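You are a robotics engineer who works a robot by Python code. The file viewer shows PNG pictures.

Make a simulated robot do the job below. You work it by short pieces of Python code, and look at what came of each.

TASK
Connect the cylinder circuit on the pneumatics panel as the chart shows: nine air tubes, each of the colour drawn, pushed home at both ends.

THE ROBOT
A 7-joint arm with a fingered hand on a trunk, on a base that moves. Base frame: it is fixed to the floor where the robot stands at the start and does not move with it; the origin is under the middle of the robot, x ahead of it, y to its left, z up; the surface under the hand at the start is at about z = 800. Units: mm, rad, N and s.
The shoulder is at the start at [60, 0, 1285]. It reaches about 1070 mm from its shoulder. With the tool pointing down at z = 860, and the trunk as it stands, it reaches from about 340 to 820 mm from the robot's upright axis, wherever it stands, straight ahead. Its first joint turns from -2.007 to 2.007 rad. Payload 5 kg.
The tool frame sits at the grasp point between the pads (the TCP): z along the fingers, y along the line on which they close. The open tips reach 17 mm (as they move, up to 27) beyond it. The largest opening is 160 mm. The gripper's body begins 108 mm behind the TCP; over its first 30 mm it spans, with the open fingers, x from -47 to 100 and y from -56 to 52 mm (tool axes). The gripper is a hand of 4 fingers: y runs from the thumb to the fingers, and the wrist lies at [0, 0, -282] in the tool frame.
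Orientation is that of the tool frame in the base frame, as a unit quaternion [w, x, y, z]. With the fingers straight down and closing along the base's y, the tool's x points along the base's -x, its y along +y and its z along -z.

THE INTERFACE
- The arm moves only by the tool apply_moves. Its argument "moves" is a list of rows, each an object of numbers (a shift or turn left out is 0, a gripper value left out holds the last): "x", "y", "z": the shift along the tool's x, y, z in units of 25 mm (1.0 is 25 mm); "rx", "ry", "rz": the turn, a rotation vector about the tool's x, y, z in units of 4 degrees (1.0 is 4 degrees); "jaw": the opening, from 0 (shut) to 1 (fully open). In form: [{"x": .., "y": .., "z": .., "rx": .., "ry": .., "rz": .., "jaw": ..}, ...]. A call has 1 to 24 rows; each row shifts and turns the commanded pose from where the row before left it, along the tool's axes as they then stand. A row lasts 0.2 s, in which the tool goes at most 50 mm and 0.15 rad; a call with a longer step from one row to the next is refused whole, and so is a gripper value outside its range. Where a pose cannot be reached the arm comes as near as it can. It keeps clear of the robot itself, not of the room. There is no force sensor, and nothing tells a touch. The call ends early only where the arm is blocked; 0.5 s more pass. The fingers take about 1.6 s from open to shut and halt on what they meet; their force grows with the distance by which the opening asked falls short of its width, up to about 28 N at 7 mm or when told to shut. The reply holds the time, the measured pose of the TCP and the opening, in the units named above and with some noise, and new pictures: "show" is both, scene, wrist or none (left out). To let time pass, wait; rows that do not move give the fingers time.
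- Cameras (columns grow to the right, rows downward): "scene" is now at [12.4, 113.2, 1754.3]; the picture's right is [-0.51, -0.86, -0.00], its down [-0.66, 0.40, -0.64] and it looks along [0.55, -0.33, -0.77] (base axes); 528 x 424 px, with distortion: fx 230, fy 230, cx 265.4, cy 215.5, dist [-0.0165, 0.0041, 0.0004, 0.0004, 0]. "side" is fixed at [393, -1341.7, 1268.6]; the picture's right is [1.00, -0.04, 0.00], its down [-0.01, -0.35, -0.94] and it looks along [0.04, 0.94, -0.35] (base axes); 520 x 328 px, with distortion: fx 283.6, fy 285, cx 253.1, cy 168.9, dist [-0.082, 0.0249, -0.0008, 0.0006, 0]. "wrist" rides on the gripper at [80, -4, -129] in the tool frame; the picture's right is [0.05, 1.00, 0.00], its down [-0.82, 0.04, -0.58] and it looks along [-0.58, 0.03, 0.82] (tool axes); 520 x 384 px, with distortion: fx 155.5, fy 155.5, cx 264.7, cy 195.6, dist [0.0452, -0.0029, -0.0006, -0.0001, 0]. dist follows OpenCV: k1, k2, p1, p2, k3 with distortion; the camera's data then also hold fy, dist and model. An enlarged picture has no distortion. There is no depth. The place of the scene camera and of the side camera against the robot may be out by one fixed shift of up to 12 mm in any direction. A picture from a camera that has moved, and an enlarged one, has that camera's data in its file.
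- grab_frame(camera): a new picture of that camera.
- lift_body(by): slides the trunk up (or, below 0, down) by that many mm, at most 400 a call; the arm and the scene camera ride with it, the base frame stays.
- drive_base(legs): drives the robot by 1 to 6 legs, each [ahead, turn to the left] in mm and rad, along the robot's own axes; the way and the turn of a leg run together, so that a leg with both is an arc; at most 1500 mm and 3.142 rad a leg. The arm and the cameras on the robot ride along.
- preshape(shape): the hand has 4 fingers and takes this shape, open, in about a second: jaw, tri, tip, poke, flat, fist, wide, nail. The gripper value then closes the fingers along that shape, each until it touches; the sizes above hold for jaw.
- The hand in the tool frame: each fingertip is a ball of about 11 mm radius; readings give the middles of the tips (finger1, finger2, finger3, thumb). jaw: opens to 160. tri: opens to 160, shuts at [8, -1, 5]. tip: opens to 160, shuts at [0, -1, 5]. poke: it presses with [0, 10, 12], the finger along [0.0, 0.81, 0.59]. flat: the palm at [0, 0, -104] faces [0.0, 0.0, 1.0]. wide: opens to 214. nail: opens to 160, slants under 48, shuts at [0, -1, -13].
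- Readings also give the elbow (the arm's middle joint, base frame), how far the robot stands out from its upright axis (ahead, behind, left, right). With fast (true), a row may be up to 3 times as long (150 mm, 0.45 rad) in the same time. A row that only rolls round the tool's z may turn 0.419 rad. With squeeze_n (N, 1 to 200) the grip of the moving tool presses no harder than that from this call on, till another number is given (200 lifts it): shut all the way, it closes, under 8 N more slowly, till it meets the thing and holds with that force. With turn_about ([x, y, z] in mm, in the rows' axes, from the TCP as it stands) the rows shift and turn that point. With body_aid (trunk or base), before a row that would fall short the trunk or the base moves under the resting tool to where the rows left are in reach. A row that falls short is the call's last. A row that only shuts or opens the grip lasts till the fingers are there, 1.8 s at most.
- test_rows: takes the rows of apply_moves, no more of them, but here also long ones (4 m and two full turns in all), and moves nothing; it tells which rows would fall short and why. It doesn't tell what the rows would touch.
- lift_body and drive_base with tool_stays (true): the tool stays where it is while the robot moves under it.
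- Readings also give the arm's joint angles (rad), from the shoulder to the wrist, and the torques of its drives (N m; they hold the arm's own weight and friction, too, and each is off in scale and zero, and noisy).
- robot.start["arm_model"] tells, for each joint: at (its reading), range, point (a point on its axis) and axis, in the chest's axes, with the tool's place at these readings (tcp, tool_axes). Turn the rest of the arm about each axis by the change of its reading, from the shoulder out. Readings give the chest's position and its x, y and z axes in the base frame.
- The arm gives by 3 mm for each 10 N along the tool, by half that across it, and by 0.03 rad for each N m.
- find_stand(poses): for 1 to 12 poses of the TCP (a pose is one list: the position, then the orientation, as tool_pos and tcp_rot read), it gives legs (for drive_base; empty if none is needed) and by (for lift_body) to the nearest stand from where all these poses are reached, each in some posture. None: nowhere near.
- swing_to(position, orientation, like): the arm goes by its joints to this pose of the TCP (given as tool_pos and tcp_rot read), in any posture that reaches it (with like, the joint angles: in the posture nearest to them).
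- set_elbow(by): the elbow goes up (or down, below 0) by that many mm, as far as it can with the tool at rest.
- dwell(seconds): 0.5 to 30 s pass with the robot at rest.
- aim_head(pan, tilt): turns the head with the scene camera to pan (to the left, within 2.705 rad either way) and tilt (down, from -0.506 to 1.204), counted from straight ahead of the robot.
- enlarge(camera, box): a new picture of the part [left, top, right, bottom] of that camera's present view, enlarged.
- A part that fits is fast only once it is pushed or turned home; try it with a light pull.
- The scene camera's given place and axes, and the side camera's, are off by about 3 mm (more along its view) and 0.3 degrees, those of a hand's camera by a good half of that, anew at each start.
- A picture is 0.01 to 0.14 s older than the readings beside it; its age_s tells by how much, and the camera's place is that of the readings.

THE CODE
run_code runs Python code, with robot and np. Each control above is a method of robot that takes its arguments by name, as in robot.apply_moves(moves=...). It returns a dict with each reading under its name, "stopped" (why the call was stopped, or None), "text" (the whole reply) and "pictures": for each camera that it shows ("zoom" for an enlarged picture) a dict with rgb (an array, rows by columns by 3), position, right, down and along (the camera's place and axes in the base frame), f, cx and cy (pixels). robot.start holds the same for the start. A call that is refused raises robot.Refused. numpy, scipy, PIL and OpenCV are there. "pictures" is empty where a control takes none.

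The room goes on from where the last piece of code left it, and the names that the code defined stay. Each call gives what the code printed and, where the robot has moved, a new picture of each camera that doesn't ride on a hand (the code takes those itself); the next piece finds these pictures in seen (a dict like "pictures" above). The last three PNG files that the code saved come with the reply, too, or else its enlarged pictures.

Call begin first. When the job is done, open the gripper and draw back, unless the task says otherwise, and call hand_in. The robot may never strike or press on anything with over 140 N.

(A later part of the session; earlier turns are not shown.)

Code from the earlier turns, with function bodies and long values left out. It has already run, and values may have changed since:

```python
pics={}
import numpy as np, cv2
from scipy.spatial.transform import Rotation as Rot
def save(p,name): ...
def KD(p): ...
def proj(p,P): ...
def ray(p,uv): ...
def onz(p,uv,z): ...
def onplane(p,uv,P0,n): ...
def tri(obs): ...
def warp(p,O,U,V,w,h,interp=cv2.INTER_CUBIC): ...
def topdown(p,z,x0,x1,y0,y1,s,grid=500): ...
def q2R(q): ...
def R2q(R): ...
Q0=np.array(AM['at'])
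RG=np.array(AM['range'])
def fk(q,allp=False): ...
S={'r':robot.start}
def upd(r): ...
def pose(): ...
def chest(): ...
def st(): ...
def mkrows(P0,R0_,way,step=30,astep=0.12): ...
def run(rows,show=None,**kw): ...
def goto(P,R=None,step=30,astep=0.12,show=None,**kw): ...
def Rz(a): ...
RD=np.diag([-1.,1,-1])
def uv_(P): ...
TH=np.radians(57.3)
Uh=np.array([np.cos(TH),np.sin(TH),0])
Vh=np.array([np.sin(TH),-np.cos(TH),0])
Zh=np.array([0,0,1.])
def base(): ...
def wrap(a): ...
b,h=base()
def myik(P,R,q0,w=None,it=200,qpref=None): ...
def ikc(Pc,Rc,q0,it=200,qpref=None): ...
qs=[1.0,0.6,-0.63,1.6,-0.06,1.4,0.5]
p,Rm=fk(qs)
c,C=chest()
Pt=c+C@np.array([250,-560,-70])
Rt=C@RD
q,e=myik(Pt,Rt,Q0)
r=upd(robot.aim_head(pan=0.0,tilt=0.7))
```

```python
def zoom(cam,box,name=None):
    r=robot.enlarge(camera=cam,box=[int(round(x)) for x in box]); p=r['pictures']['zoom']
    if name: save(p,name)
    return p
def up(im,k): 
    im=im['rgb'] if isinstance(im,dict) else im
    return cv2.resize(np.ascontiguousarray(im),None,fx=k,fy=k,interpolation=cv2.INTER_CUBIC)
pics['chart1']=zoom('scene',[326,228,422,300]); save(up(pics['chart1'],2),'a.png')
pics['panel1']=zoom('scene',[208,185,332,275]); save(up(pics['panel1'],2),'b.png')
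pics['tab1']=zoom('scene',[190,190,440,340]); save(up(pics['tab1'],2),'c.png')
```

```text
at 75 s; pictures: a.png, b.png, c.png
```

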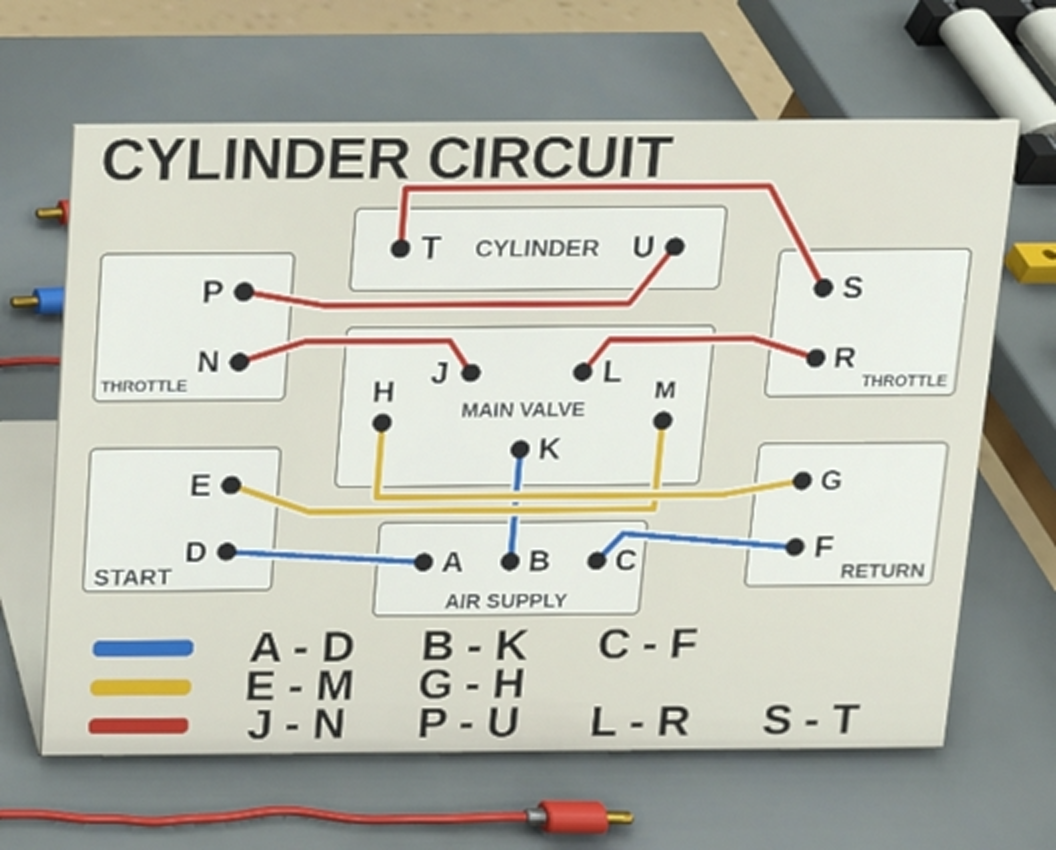

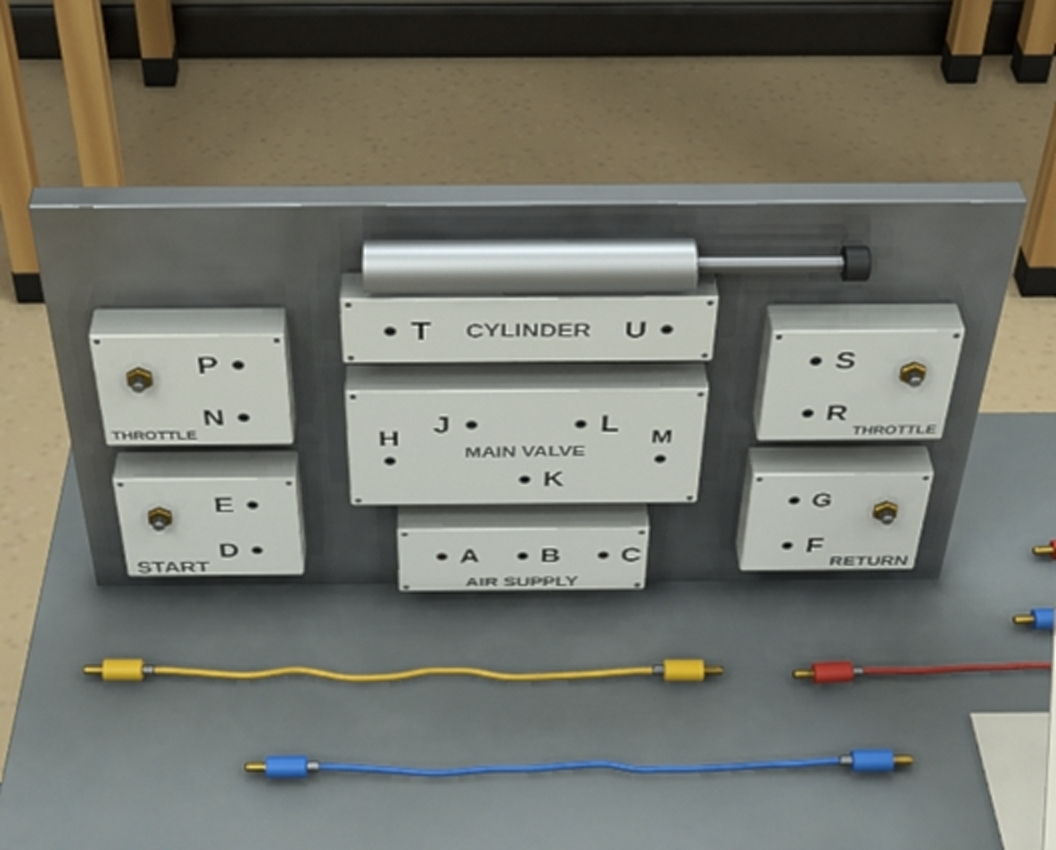

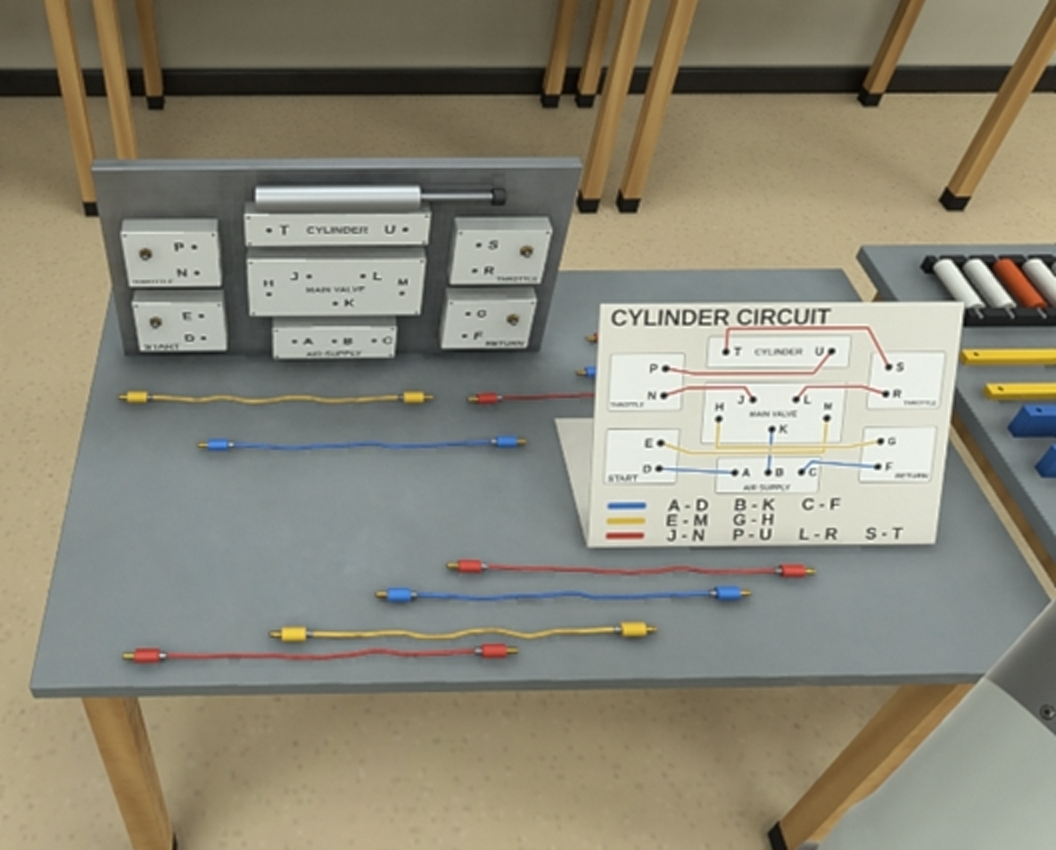

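```python
def setW(th):
    global TH,W,Uh,Vh
    TH=th; Uh=np.array([np.cos(TH),np.sin(TH),0]);Vh=np.array([np.sin(TH),-np.cos(TH),0])
    W=np.c_[Uh,-Vh,Zh]   # columns: work axes in base
setW(np.radians(57.3))
def toW(P): return np.asarray(P,float)@W
def frW(P): return np.asarray(P,float)@W.T
def camW(p):
    q=dict(p)
    for k in ['position','right','down','along']: q[k]=toW(p[k])
    return q
pics['sp1']=zoom('side',[165,100,290,240]); save(up(pics['sp1'],2),'a.png')
print(pics['sp1']['f'],pics['sp1']['rgb'].shape)
im=topdown(camW(pics['tab1']),809,-550,700,-1050,-350,1.1,100); save(im,'b.png')
im=topdown(camW(pics['h4']),809,-550,700,-1050,-350,1.1,100); im2=topdown(camW(pics['s0']),809,-550,700,-1050,-350,1.1,100); save(np.vstack([im,im2]),'c.png')
```

```text
657.8 (327, 520, 3)
at 75 s; pictures: a.png, b.png, c.png
```

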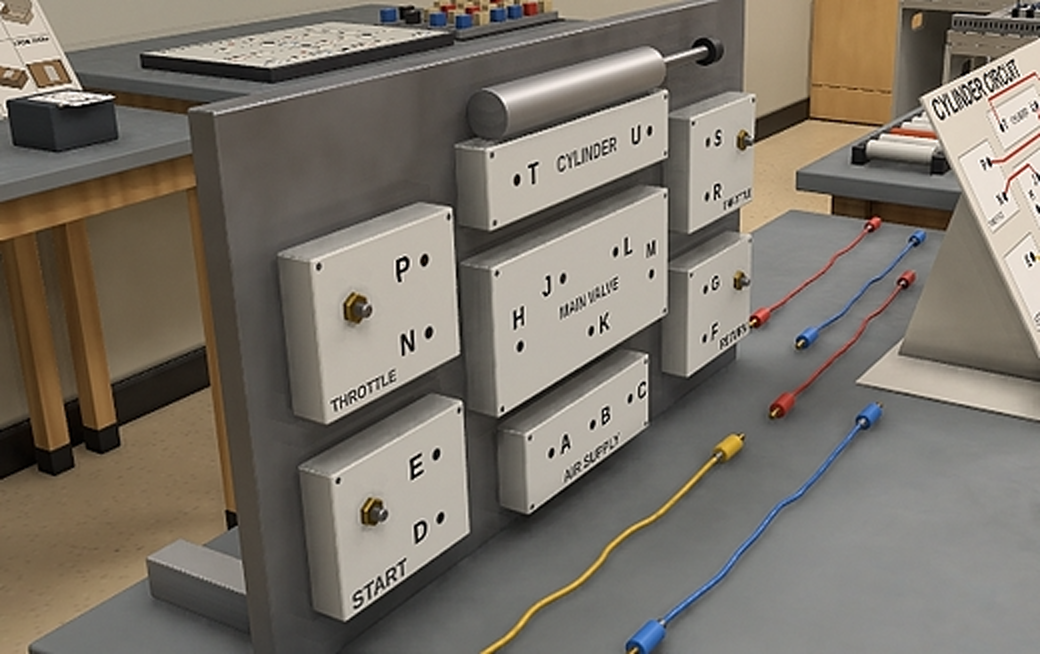

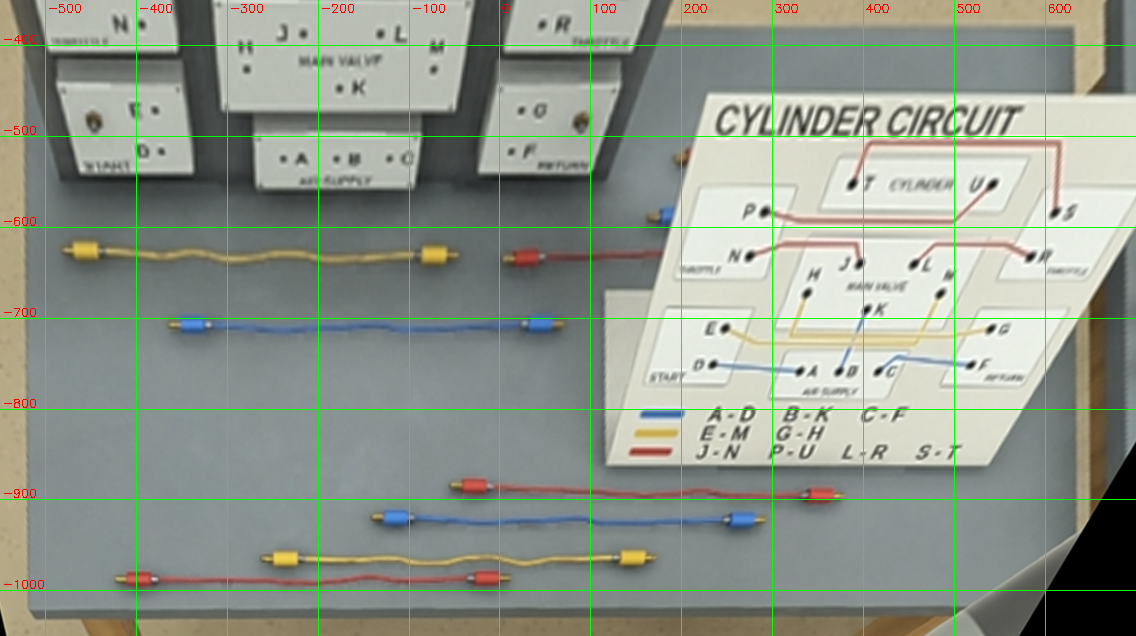

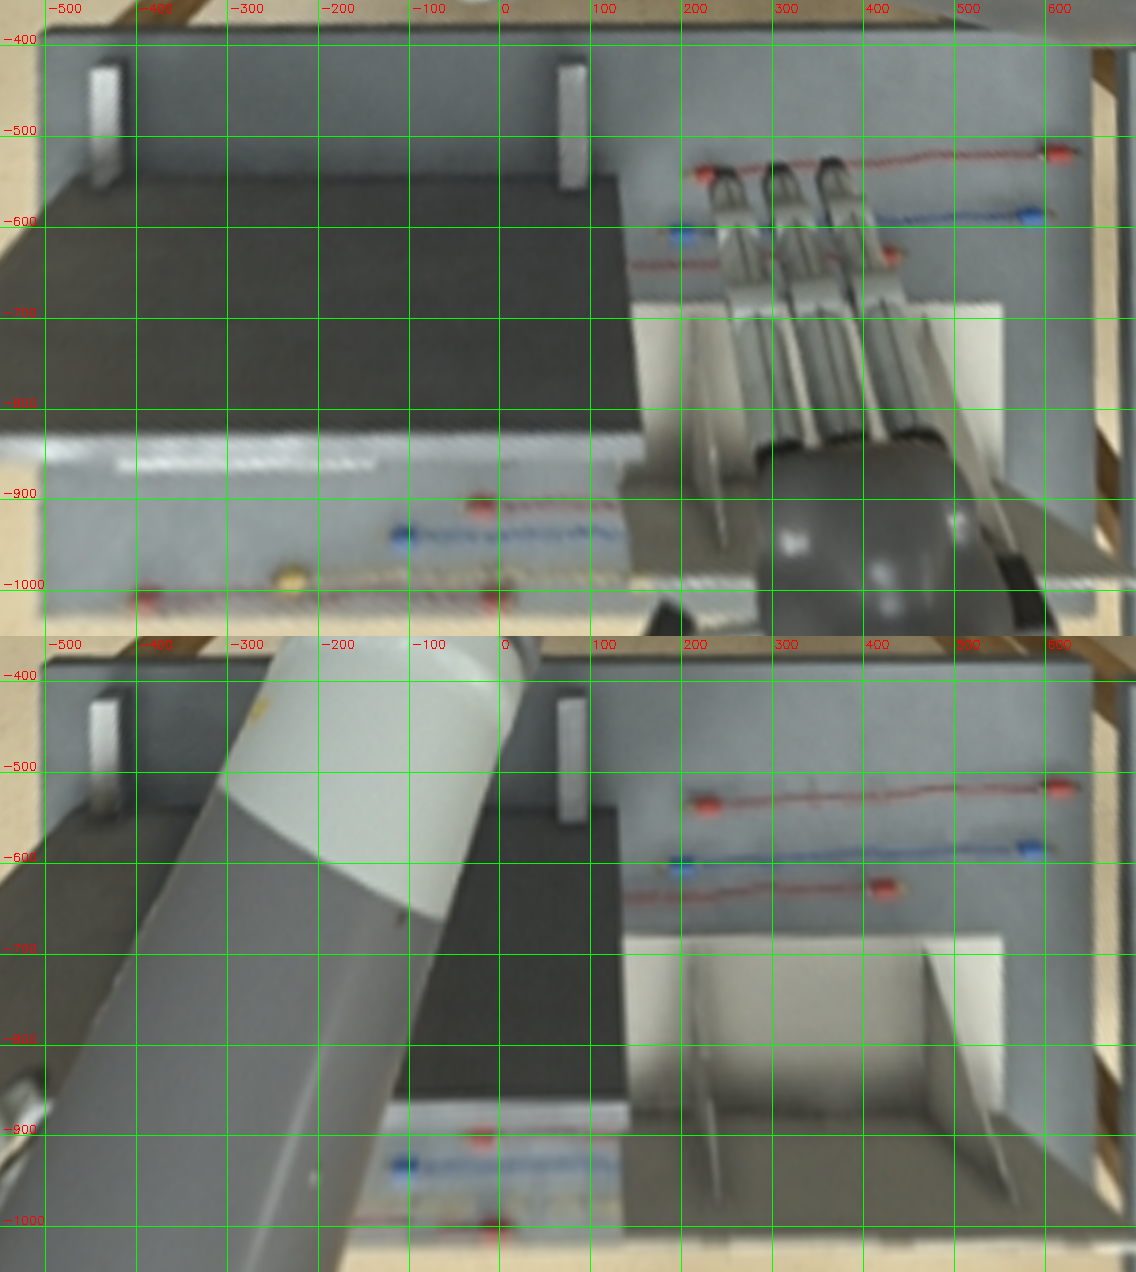

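```python
def blob(p,uv,rad=6,dark=True):
    g=cv2.cvtColor(np.ascontiguousarray(p['rgb']),cv2.COLOR_RGB2GRAY).astype(float)
    uv=np.array(uv,float)
    for it in range(3):
        u,v=int(round(uv[0])),int(round(uv[1]))
        s=g[v-rad:v+rad+1,u-rad:u+rad+1]
        hi=np.percentile(s,80); lo=s.min()
        m=(s<(hi+lo)/2).astype(np.uint8)
        n,lab=cv2.connectedComponents(m)
        yy,xx=np.mgrid[-rad:rad+1,-rad:rad+1]
        if n<2: return None
        d=np.where(m>0,(xx+u-uv[0])**2+(yy+v-uv[1])**2,1e9); k=lab.flat[np.argmin(d)]
        mm=cv2.dilate((lab==k).astype(np.uint8),np.ones((3,3)))>0
        w=np.clip(hi-0.15*(hi-lo)-s,0,None)*mm
        uv=np.array([u+(w*xx).sum()/w.sum(),v+(w*yy).sum()/w.sum()])
    return uv
A1=dict(T=(390,331),U=(667,329),P=(238,365),N=(243,418),E=(252,505),D=(257,550),J=(472,425),L=(581,424),H=(390,461),M=(660,459),K=(525,479),A=(441,557),B=(522,556),C=(603,555),S=(816,361),R=(808,413),G=(794,500),F=(787,545))
A2=dict(T=(516,180),U=(650,131),P=(424,260),N=(429,332),E=(436,454),D=(441,518),J=(562,278),L=(615,251),H=(520,346),M=(651,273),K=(591,331),A=(552,453),B=(593,424),C=(630,399),S=(708,142),R=(707,196),G=(706,289),F=(704,338))
PORT={}
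for k in A1:
    a=blob(pics['panel1'],(np.array(A1[k])-.5)/2,5);b=blob(pics['sp1'],(np.array(A2[k])-.5)/2,4)
    X,e=tri([(camW(pics['panel1']),a),(camW(pics['sp1']),b)]); PORT[k]=X; print(k,X,e)
Pm=np.array(list(PORT.values())); print(np.polyfit(Pm[:,0],Pm[:,1],1)*[1000,1])
for sh in ['tri','nail','tip']:
    r=upd(robot.preshape(shape=sh)); print(sh,r['width'],r['fingertips'])
    for j in [0.3,0.2,0.12]:
        r=upd(robot.apply_moves(moves=[dict(jaw=j)])); print(j,r['width'],r['fingertips'])
```

```text
T [-264.6 -581.4 1067.9] [array([0.8, 3.5]), array([-2.4, -2.7])]
U [ -94.3 -579.4 1066.6] [array([0.6, 3. ]), array([-1.8, -2. ])]
P [-359.9 -582.9 1042.1] [array([0.8, 3.6]), array([-2.8, -3. ])]
N [-360.2 -583.5  997.7] [array([0.6, 3.5]), array([-2.7, -2.8])]
E [-360.9 -584.4  919.2] [array([0.4, 3.2]), array([-2.4, -2.5])]
D [-361.3 -584.9  876.1] [array([0.3, 3. ]), array([-2.3, -2.4])]
J [-215.3 -581.5  988.4] [array([0.5, 3.1]), array([-2.1, -2.2])]
L [-145.3 -580.7  987.9] [array([0.4, 2.9]), array([-1.8, -1.9])]
H [-268.7 -582.6  957.5] [array([0.4, 3.1]), array([-2.2, -2.3])]
M [ -92.5 -580.5  956. ] [array([0.4, 2.7]), array([-1.6, -1.7])]
K [-180.9 -581.7  938.9] [array([0.4, 2.8]), array([-1.8, -1.9])]
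A [-236.6 -583.1  866.7] [array([0.2, 2.7]), array([-1.8, -1.9])]
B [-181.6 -582.4  866.1] [array([0.2, 2.6]), array([-1.7, -1.8])]
C [-126.6 -581.5  865.4] [array([0.2, 2.5]), array([-1.6, -1.6])]
S [   0.7 -578.6 1039.2] [array([0.5, 2.7]), array([-1.5, -1.6])]
R [   0.2 -579.1  994.7] [array([0.4, 2.6]), array([-1.5, -1.5])]
G [  -0.9 -579.8  915.8] [array([0.3, 2.4]), array([-1.4, -1.4])]
F [  -1.3 -580.   872.2] [array([0.2, 2.3]), array([-1.3, -1.3])]
[  12.6 -579.3]
tri 160.1 [[29.8, 89.7, 6.1], [-0.2, 89.3, 6.0], [-29.5, 123.6, -14.7], [0.0, -93.3, 4.3]]
0.3 47.1 [[30.4, 32.5, 5.4], [0.1, 33.3, 5.9], [-30.1, 122.7, -14.4], [-0.5, -35.6, 3.1]]
0.2 30.7 [[30.4, 25.8, 6.4], [0.5, 26.3, 5.2], [-30.4, 122.7, -12.3], [0.1, -27.5, 3.9]]
0.12 19.1 [[30.5, 18.6, 7.3], [0.2, 18.5, 6.0], [-29.8, 123.8, -14.2], [-0.4, -20.9, 4.1]]
nail 159.9 [[29.9, 120.8, -11.1], [-0.2, 88.4, 7.4], [-29.7, 124.6, -15.1], [-0.1, -88.7, 5.2]]
0.3 48.8 [[29.8, 124.5, -14.9], [0.0, 33.7, -12.1], [-29.7, 124.6, -15.1], [0.4, -35.8, -14.4]]
0.2 29.9 [[30.7, 123.6, -13.7], [-0.3, 25.2, -12.1], [-29.7, 123.3, -12.6], [-0.9, -27.7, -14.2]]
0.12 18.4 [[30.3, 122.3, -12.8], [-0.6, 17.5, -13.2], [-29.7, 123.3, -12.6], [-0.5, -22.4, -14.9]]
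tip 158.3 [[30.3, 122.3, -12.8], [-0.4, 87.6, 6.2], [-30.4, 125.1, -15.4], [0.1, -87.8, 5.7]]
0.3 45.9 [[30.7, 124.1, -15.5], [0.1, 33.6, 6.5], [-30.4, 125.1, -15.4], [-0.5, -35.9, 3.6]]
0.2 30.9 [[29.9, 125.2, -14.7], [0.5, 25.7, 6.0], [-30.0, 121.4, -12.0], [0.1, -28.2, 3.7]]
0.12 18.6 [[29.7, 121.7, -12.7], [-0.2, 16.0, 4.0], [-30.0, 120.9, -12.1], [-0.4, -21.4, 2.3]]
at 93 s; pictures: scene, side
```

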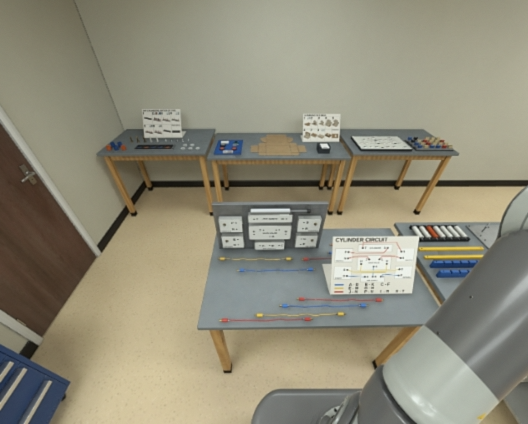

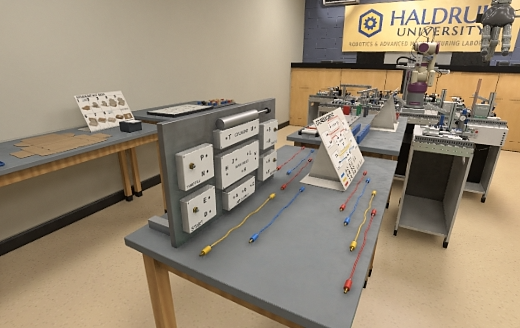

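```python
setW(np.radians(57.3))
def baseW():
    b=S['r']['robot x, y, heading']; return toW([b[0],b[1],0])[:2], wrap(b[2]-TH-np.pi/2)
def drive_to(X,Y,hd=0.0,**kw):
    p,h=baseW(); d=np.array([X,Y])-p; L=np.linalg.norm(d); a=np.arctan2(-d[0],d[1])
    if abs(wrap(a-h))>np.pi/2+0.2: a=wrap(a+np.pi);L=-L
    r=upd(robot.drive_base(legs=[[0,float(wrap(a-h))],[float(L),0],[0,float(wrap(hd-a))]],**kw)); print(baseW()); return r
def toolR(yaw,tilt,roll=0.0):
    # yaw: heading of the plug axis, 0 = into the panel (+Y), positive to the left; tilt from vertical; roll about the heading, positive lifts the idle fingers
    t=np.radians(tilt)
    z=np.array([0,np.sin(t),-np.cos(t)]);x=np.array([0,np.cos(t),np.sin(t)]);y=np.cross(z,x)
    return Rz(np.radians(yaw))@Rot.from_rotvec([0,-np.radians(roll),0]).as_matrix()@np.c_[x,y,z]
print(toolR(0,45,5))
def poseW():
    P,R=pose(); return toW(P),W.T@R
r=drive_to(-170,-1420)
r=upd(robot.lift_body(by=-90))
Pt=frW([-180,-800,1130]);Rt=W@toolR(0,45)
for q0 in ([0.3,0.6,-0.3,1.6,0,0.3,0],[0.3,0.6,-0.3,1.6,0,-0.5,0]):
    q,e=myik(Pt,Rt,q0); print(np.round(q*100),e)
st()
```

```text
[[-0.1  1.   0.1]
 [ 0.7  0.   0.7]
 [ 0.7  0.1 -0.7]]
(array([ -171.1, -1417.3]), np.float64(-0.0048699881876475))
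[ 65.  31.  72. 238.  68. -38. 100.] 2.0245584416630215e-05
[ 41.  26.  46. 238.  47. -33. 123.] 3.6542017177620513e-06
{'time': 100.0, 'tool_pos': [1193.4, -306.5, 1214.7], 'tcp_rot': [0.0, 0.96, -0.281, 0.0], 'width': 18.6, 'joint angles': [0.77, 0.559, -0.684, 1.491, -0.052, 1.449, 2.791], 'robot x, y, heading': [1100.2, -909.7, 2.568], 'chest position': [1101.1, -911.1, 1284.0], 'elbow': [1022.7, -649.6, 1594.9]}
at 100 s; pictures: scene, side
```

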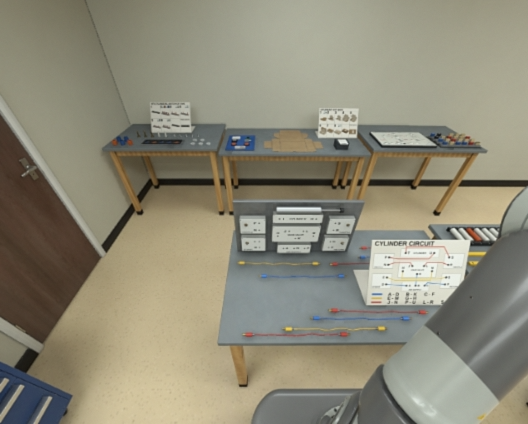

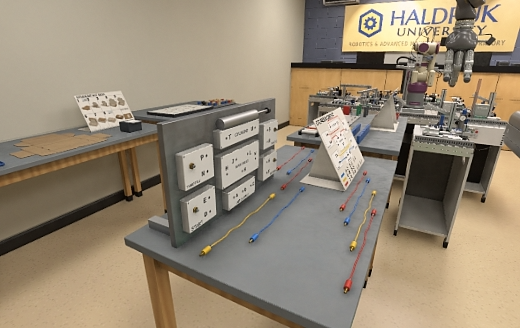

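```python
np.set_printoptions(precision=2,suppress=True,linewidth=170)
def armpts(q):
    c,C=chest(); p,Rm,pts,axs=fk(q,True); return toW(c+pts@C.T)
for nm,P,R in [('hover',[-180,-750,1050],toolR(0,45)),('D',[-361,-600,876],toolR(0,45)),('F',[0,-600,876],toolR(0,45)),('T',[-265,-600,1067],toolR(0,45)),('S',[0,-600,1040],toolR(0,45)),
    ('pickL',[-340,-707,812],toolR(90,45,5)),('pickR',[45,-707,812],toolR(-90,45,5)),('pickL2',[-400,-987,812],toolR(90,45,5)),('pickR2',[0,-987,812],toolR(-90,45,5)),('pickN',[-200,-850,812],toolR(180,45,5))]:
    for q0 in ([0.7,0.8,-0.8,1.7,0,0.8,0],[0.7,0.8,-0.8,1.7,0,-0.8,0]):
        q,e=myik(frW(P),W@R,q0,qpref=q0); print(nm,q,round(e,3),armpts(q)[3])
```

```text
hover [-0.99  1.   -1.15  2.24  2.13  0.89 -0.44] 0.001 [ -432.03 -1146.74  1480.4 ]
hover [ 0.38  0.57  0.44  2.24  0.52 -0.52  1.19] 0.0 [  -98.95 -1130.96  1590.57]
D [-0.28  1.16  0.06  1.49  0.86 -0.43  1.14] 0.001 [ -278.12 -1004.16  1402.84]
D [-0.11  1.19  0.31  1.49  0.97 -0.57  0.9 ] 0.0 [-223.09 -989.17 1393.2 ]
F [ 0.68  1.25  0.53  1.51  0.27 -0.29  0.76] 0.001 [   50.18 -1052.72  1374.17]
F [ 0.69  1.26  0.55  1.51  0.3  -0.29  0.72] 0.0 [   53.66 -1054.63  1371.93]
T [-0.2   0.73 -0.05  1.72  0.85 -0.15  0.94] 0.001 [ -227.54 -1076.33  1545.4 ]
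T [-0.14  0.73  0.03  1.73  0.98 -0.18  0.79] 0.001 [ -214.08 -1074.1   1545.5 ]
S [ 0.64  0.87  0.46  1.65  0.48 -0.08  0.65] 0.001 [    3.76 -1091.48  1505.05]
S [ 0.64  0.88  0.47  1.65  0.51 -0.08  0.62] 0.0 [    4.78 -1091.84  1504.66]
pickL [ 0.33  1.45  0.47  1.18  0.27  0.84 -0.89] 0.0 [ -63.89 -985.58 1296.92]
pickL [ 0.38  1.48  0.56  1.18  0.13  0.81 -0.8 ] 0.001 [ -47.5  -990.52 1287.64]
pickR [-0.48  1.82 -1.22  1.    0.4   1.1   2.72] 0.001 [ -311.46 -1012.55  1175.56]
pickR [ 0.19  1.48  0.32  1.    2.22 -1.39  1.08] 0.001 [-110.01 -975.02 1280.9 ]
pickL2 [ 0.73  1.46  0.71  2.12 -0.28 -0.04 -0.23] 0.0 [   65.86 -1051.58  1298.19]
pickL2 [ 0.1   1.17  0.16  2.13 -1.12 -0.77  1.4 ] 0.001 [-142.05 -989.19 1400.89]
pickR2 [-0.41  1.2  -0.32  2.04  2.13 -0.56  1.52] 0.001 [ -308.81 -1010.09  1388.07]
pickR2 [-0.12  1.15 -0.05  2.04  1.94 -0.85  1.73] 0.001 [-215.11 -991.77 1404.8 ]
pickN [-0.4   1.99 -1.64  0.7   0.4   2.83  2.97] 0.071 [ -272.27 -1016.72  1129.02]
pickN [-0.33  1.74 -0.94  0.72 -1.32 -2.27  2.05] 0.002 [-262.57 -990.88 1197.19]
at 100 s; pictures: none, as the robot has not moved
```

```python
Pt=frW([-180,-820,1130]);Rt=W@toolR(0,45)
q,e=myik(Pt,Rt,[0.7,0.6,0.7,2.2,0.5,-0.5,1.0]); print(q,e)
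r=upd(robot.swing_to(position=list(Pt),orientation=R2q(Rt),like=list(q))); st()
def gotoW(P,R=None,**kw): return goto(frW(P),None if R is None else W@R,**kw)
r=gotoW([-180,-740,1010],toolR(0,45),show='wrist'); st(); print(poseW())
save(up(r['pictures']['wrist'],2),'a.png')
p=zoom('side',[150,20,400,220]); save(up(p,2),'b.png')
```

```text
[ 0.71  0.28  0.78  2.44  0.63 -0.39  1.06] 8.91403220945412e-06
{'time': 103.8, 'tool_pos': [593.7, -595.6, 1130.1], 'tcp_rot': [-0.368, 0.262, 0.885, 0.109], 'width': 18.6, 'joint angles': [0.665, 0.265, 0.733, 2.443, 0.602, -0.394, 1.105], 'robot x, y, heading': [1100.2, -909.7, 2.568], 'chest position': [1100.9, -911.3, 1284.2], 'elbow': [982.5, -765.3, 1651.3]}
{'time': 105.2, 'tool_pos': [522.3, -551.0, 1008.1], 'tcp_rot': [-0.365, 0.258, 0.888, 0.107], 'width': 18.6, 'joint angles': [0.515, 0.754, 0.595, 2.183, 0.623, -0.646, 1.018], 'robot x, y, heading': [1100.2, -909.7, 2.568], 'chest position': [1101.0, -911.4, 1284.4], 'elbow': [901.3, -634.0, 1544.7]}
(array([-181.5 , -737.19, 1008.1 ]), array([[-0.  ,  1.  , -0.  ],
       [ 0.71,  0.  ,  0.7 ],
       [ 0.7 ,  0.  , -0.71]]))
at 105 s; pictures: scene, side, a.png, b.png
```

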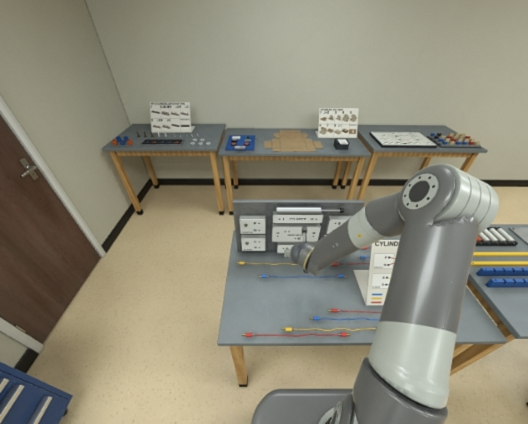

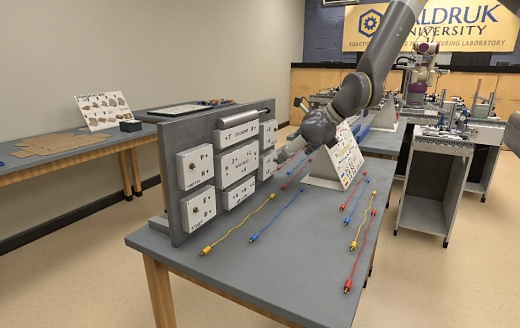

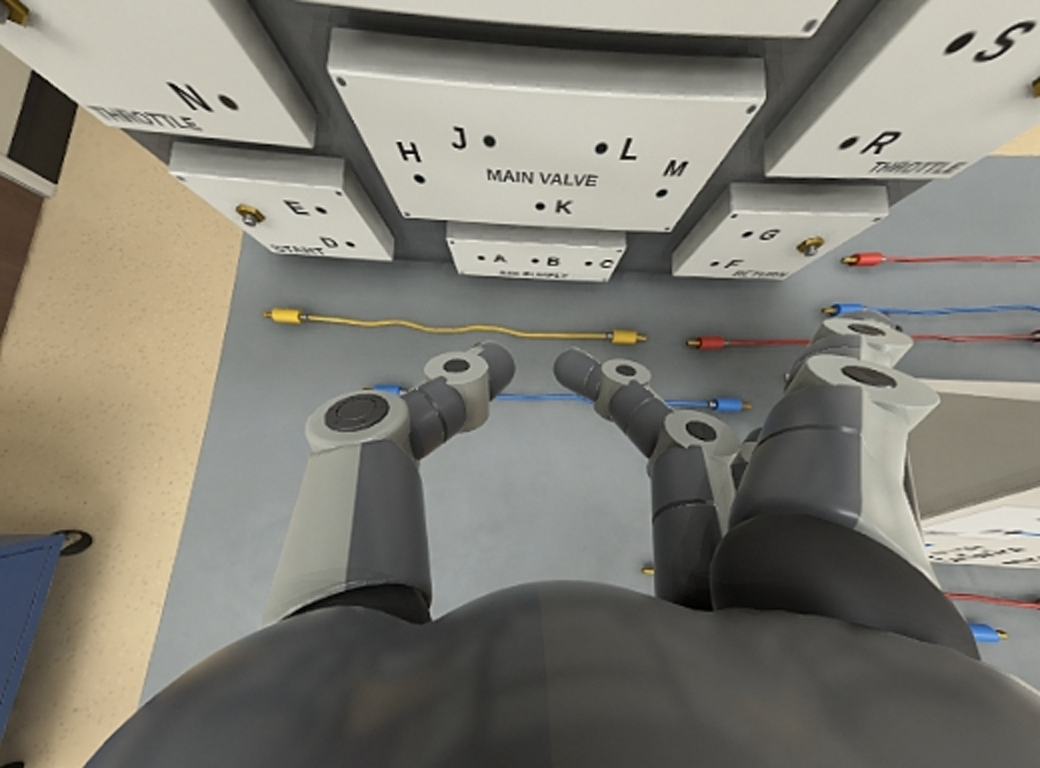

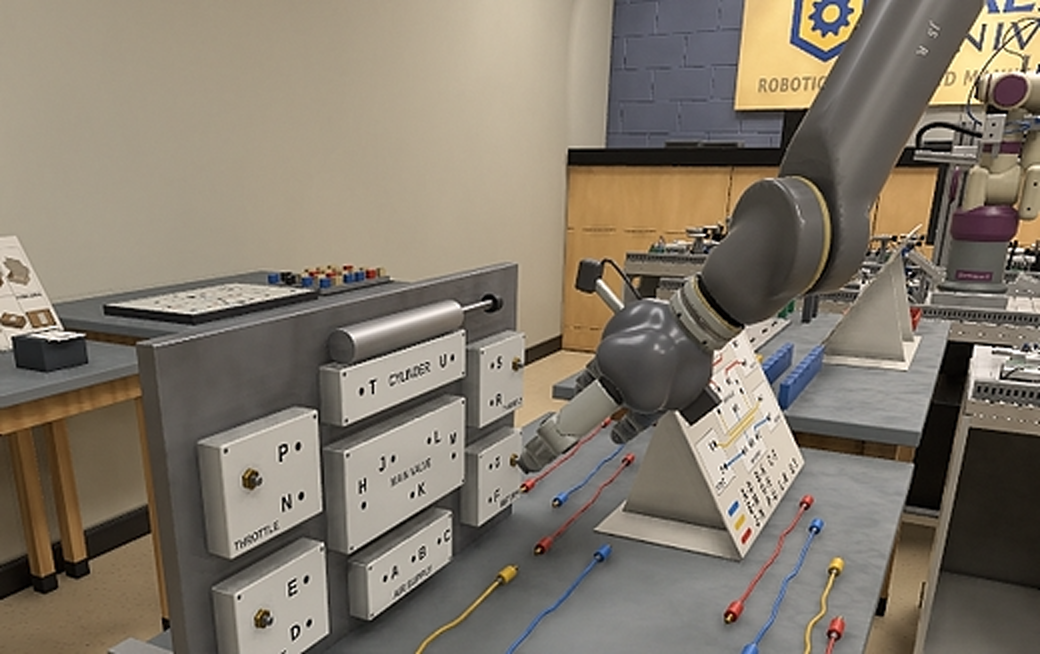

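```python
np.set_printoptions(precision=3,suppress=True,linewidth=170)
for i in range(3):
    r=robot.grab_frame(camera='wrist'); p=r['pictures']['wrist']; print(list(r.keys()) if i==0 else '',p['position'],p['along'],p['age_s'])
for i in range(4):
    r=upd(robot.apply_moves(moves=[dict(x=0)])); print(poseW()[0],r['tcp_rot'],r['time'])
for i in range(3):
    r=gotoW([-180,-740,1010],toolR(0,45)); P,R=poseW(); print(P,np.degrees(Rot.from_matrix(R@toolR(0,45).T).as_rotvec()),r['time'])
p=zoom('wrist',[220,140,320,215]); save(up(p,2),'a.png'); print({k:v for k,v in p.items() if k!='rgb'})
```

```text
['stopped', 'text', 'taken', 'pictures'] [ 548.1 -573.9 1155.7] [-0.123  0.114 -0.986] 0.115
 [ 548.1 -573.9 1155.7] [-0.123  0.114 -0.986] 0.115
 [ 548.1 -573.9 1155.7] [-0.123  0.114 -0.986] 0.115
[-181.205 -737.476 1007.9  ] [-0.365, 0.258, 0.888, 0.107] 105.5
[-181.205 -737.476 1008.1  ] [-0.365, 0.258, 0.888, 0.107] 105.8
[-181.235 -737.614 1008.3  ] [-0.365, 0.258, 0.888, 0.107] 106.1
[-181.235 -737.614 1008.3  ] [-0.365, 0.258, 0.888, 0.107] 106.4
[-179.128 -740.896 1010.3  ] [ 0.339 -0.025  0.218] 107.1
[-181.206 -739.14  1009.8  ] [-0.392  0.053 -0.19 ] 107.7
[-177.686 -740.921 1011.7  ] [ 0.273 -0.018 -0.171] 108.1
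{'position': array([ 554.2, -573. , 1160. ]), 'right': array([0.513, 0.858, 0.037]), 'down': array([ 0.849, -0.5  , -0.172]), 'along': array([-0.129,  0.12 , -0.984]), 'f': 802.8, 'cx': 232.8, 'cy': 285.0, 'age_s': 0.129}
at 108 s; pictures: scene, side, a.png
```

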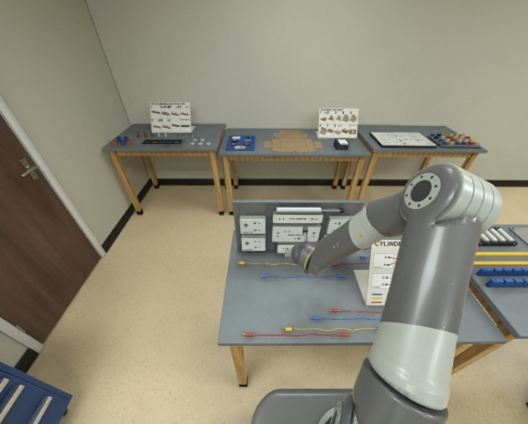

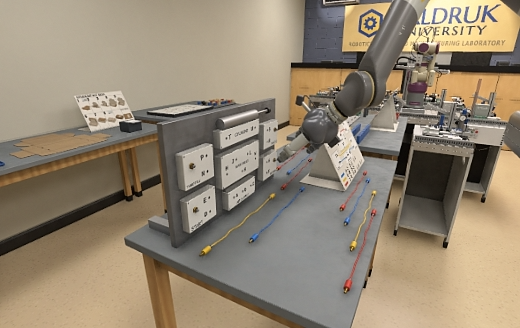

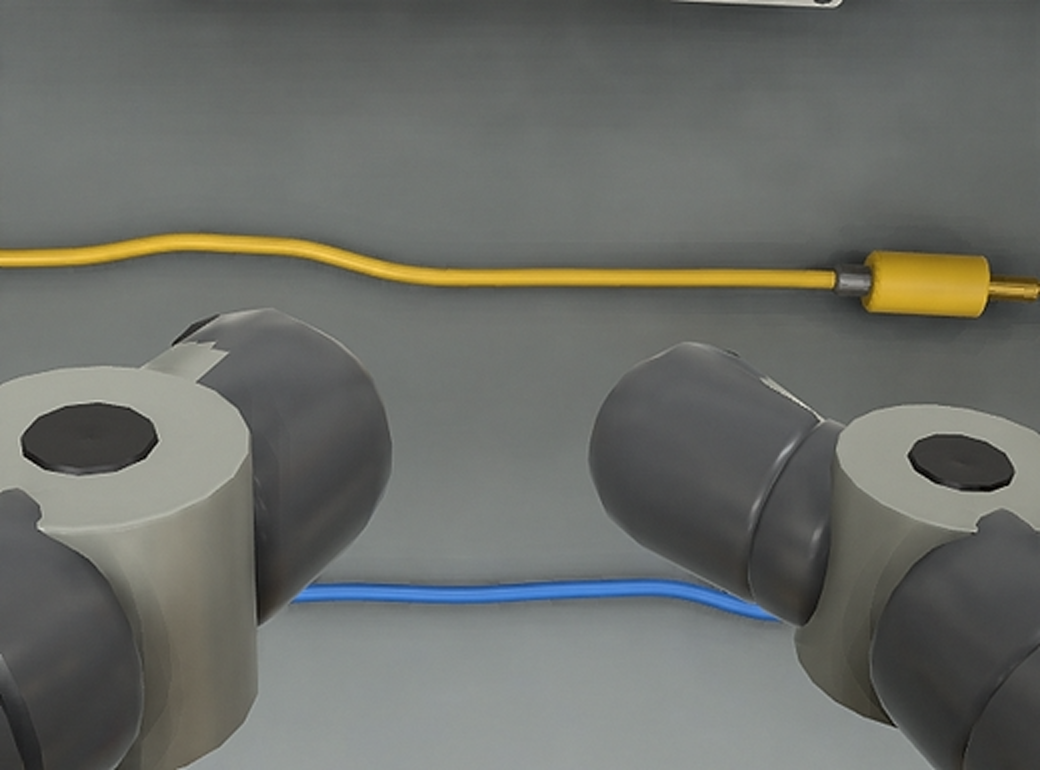

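```python
np.set_printoptions(precision=2,suppress=True,linewidth=170)
def shiftW(d,n=1,show=None,**kw):
    P,R=poseW(); v=R.T@np.array(d,float)/25/n
    return run([dict(x=float(v[0]),y=float(v[1]),z=float(v[2]))]*n,show,**kw)
def rep(Rref=None):
    P,R=poseW(); Rref=toolR(0,45) if Rref is None else Rref
    return P,np.degrees(Rot.from_matrix(R@Rref.T).as_rotvec())
Pp=poseW()[0]
for d in [[1,0,0]]*4+[[-1,0,0]]*4+[[0,0,1]]*3+[[0,0,-1]]*3+[[0,3,0]]*4+[[0,-3,0]]*2:
    r=shiftW(d); P,e=rep(); print(d,P-Pp,e,np.array(r['joint angles']),r['chest position']); Pp=P
```

```text
[1, 0, 0] [ 1.08 -0.02 -0.2 ] [ 0.29 -0.08 -0.31] [ 0.53  0.74  0.6   2.2   0.62 -0.67  1.04] [1101.0, -911.2, 1284.3]
[1, 0, 0] [ 0.51  0.68 -0.9 ] [ 0.23 -0.03 -0.14] [ 0.53  0.75  0.6   2.2   0.61 -0.66  1.03] [1100.9, -911.2, 1284.3]
[1, 0, 0] [-0.34 -0.22  0.7 ] [ 0.23 -0.03 -0.14] [ 0.53  0.75  0.6   2.2   0.61 -0.66  1.03] [1100.9, -911.2, 1284.3]
[1, 0, 0] [ 2.36 -0.15 -1.  ] [ 0.23 -0.03 -0.14] [ 0.53  0.75  0.6   2.2   0.61 -0.66  1.03] [1101.0, -911.2, 1284.3]
[-1, 0, 0] [-0.57 -0.6  -0.6 ] [ 0.23 -0.03 -0.14] [ 0.53  0.75  0.6   2.2   0.61 -0.66  1.03] [1100.9, -911.2, 1284.3]
[-1, 0, 0] [-1.73  1.03  1.9 ] [ 0.23 -0.03 -0.14] [ 0.53  0.74  0.6   2.2   0.61 -0.66  1.03] [1100.8, -911.4, 1284.3]
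[-1, 0, 0] [-2.39 -0.35  0.2 ] [ 0.23 -0.03 -0.14] [ 0.53  0.74  0.6   2.2   0.62 -0.66  1.03] [1100.8, -911.3, 1284.3]
[-1, 0, 0] [0.22 0.02 0.  ] [ 0.23 -0.03 -0.14] [ 0.53  0.74  0.6   2.2   0.62 -0.66  1.03] [1101.0, -911.2, 1284.3]
[0, 0, 1] [-0.19  0.11 -0.1 ] [ 0.23 -0.03 -0.14] [ 0.53  0.75  0.6   2.2   0.62 -0.66  1.03] [1100.9, -911.2, 1284.3]
[0, 0, 1] [ 1.17  0.04 -0.9 ] [ 0.23 -0.03 -0.14] [ 0.53  0.74  0.6   2.2   0.62 -0.66  1.03] [1100.9, -911.2, 1284.3]
[0, 0, 1] [-2.13 -1.49  2.8 ] [ 0.27 -0.02 -0.17] [ 0.52  0.74  0.6   2.2   0.62 -0.66  1.03] [1101.0, -911.4, 1284.3]
[0, 0, -1] [ 0.84  0.54 -0.2 ] [ 0.23 -0.03 -0.14] [ 0.52  0.74  0.6   2.2   0.62 -0.66  1.03] [1100.8, -911.1, 1284.3]
[0, 0, -1] [ 1.12  0.48 -2.3 ] [ 0.23 -0.03 -0.14] [ 0.52  0.74  0.6   2.2   0.62 -0.67  1.03] [1100.8, -911.1, 1284.3]
[0, 0, -1] [-0.42 -0.27 -1.  ] [ 0.23 -0.03 -0.14] [ 0.52  0.75  0.6   2.2   0.62 -0.67  1.04] [1100.9, -911.1, 1284.3]
[0, 3, 0] [-0.43  2.34  1.1 ] [ 0.23 -0.03 -0.14] [ 0.52  0.75  0.6   2.19  0.62 -0.66  1.03] [1100.8, -911.2, 1284.3]
[0, 3, 0] [ 0.32  4.13 -0.7 ] [ 0.23 -0.03 -0.14] [ 0.52  0.75  0.6   2.18  0.62 -0.65  1.03] [1100.8, -911.1, 1284.3]
[0, 3, 0] [-2.01  2.75 -0.8 ] [ 0.16 -0.01 -0.28] [ 0.51  0.75  0.59  2.17  0.63 -0.65  1.02] [1100.7, -911.1, 1284.3]
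[0, 3, 0] [1.55 3.14 1.2 ] [ 0.26  0.02 -0.27] [ 0.51  0.75  0.59  2.17  0.63 -0.64  1.02] [1100.8, -911.2, 1284.3]
[0, -3, 0] [-0.12 -2.22  0.7 ] [ 0.36  0.05 -0.26] [ 0.51  0.75  0.59  2.17  0.63 -0.65  1.02] [1101.0, -911.3, 1284.3]
[0, -3, 0] [-0.26 -5.16 -0.1 ] [ 0.36  0.05 -0.26] [ 0.52  0.75  0.59  2.18  0.62 -0.65  1.03] [1101.1, -911.3, 1284.3]
at 118 s; pictures: scene, side
```

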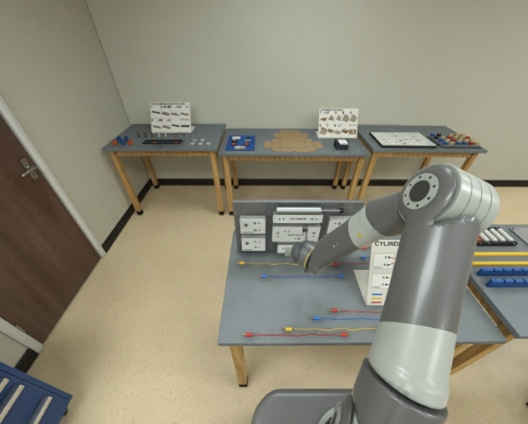

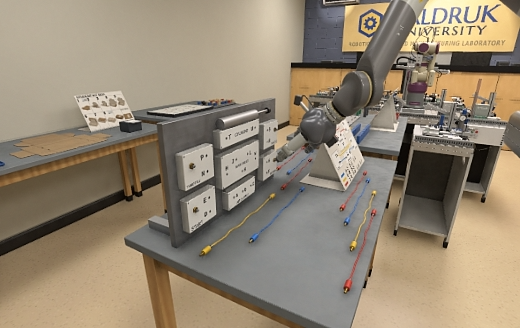

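```python
views=[]
def grabw():
    return camW(robot.grab_frame(camera='wrist')['pictures']['wrist'])
def zoomat(cam,uv,k):
    Wd,Hd={'wrist':(520,384),'side':(520,328),'scene':(528,424)}[cam]
    w=Wd/k;h=Hd/k
    l=np.clip(uv[0]-w/2,0,Wd-w);t=np.clip(uv[1]-h/2,0,Hd-h)
    return camW(zoom(cam,[l,t,l+w,t+h]))
cal=[([-180,-700,960],toolR(0,60)),([-300,-690,950],toolR(0,60,20)),([-300,-690,1000],toolR(15,70,-25)),([-180,-690,1000],toolR(0,75)),
     ([-80,-690,1000],toolR(0,65,30)),([-80,-680,940],toolR(15,50,0)),([-180,-680,930],toolR(-20,45,0)),([-290,-680,930],toolR(-10,50,0))]
for P,R in cal:
    P0,Rc=poseW(); rows=mkrows(P0,Rc,[(P,R)])
    t=robot.test_rows(moves=rows)['text']
    if 'every row' not in t: print('skip',P,t); continue
    r=run(rows); r=upd(robot.dwell(seconds=0.5))
    p=grabw(); uv=proj(p,np.array([PORT[k] for k in PORT]))
    zs=[zoomat('wrist',c,2.6) for c in [(130,110),(265,110),(400,110)]]
    views.append((poseW(),p,zs)); print(poseW()[0],np.array(r['joint angles']))
save(np.vstack([np.hstack([v[1]['rgb'] for v in views[i:i+2]]) for i in range(0,len(views)-1,2)]),'a.png')
```

```text
[-178.51 -698.91  960.4 ] [ 0.58  1.08  0.62  2.11  0.4  -1.12  1.23]
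[-300.45 -690.56  949.6 ] [ 0.16  1.16  0.62  1.96  0.95 -1.44  0.98]
[-299.76 -690.71  999.1 ] [ 0.7   1.25  0.79  2.07 -0.12 -1.01  1.55]
[-181.17 -688.85  999.8 ] [ 0.67  1.23  0.69  2.12  0.27 -1.46  1.31]
[ -79.16 -689.67 1000.2 ] [ 0.57  1.02  0.52  2.11  0.5  -1.35  0.91]
[ -80.83 -680.4   940.3 ] [ 0.86  1.1   0.66  1.9  -0.2  -0.42  1.03]
[-179.31 -680.64  928.7 ] [ 0.21  0.99  0.43  1.89  1.05 -0.85  1.11]
[-288.89 -678.39  932.  ] [ 0.07  1.04  0.46  1.89  0.98 -0.99  1.2 ]
at 134 s; pictures: scene, side, a.png
```

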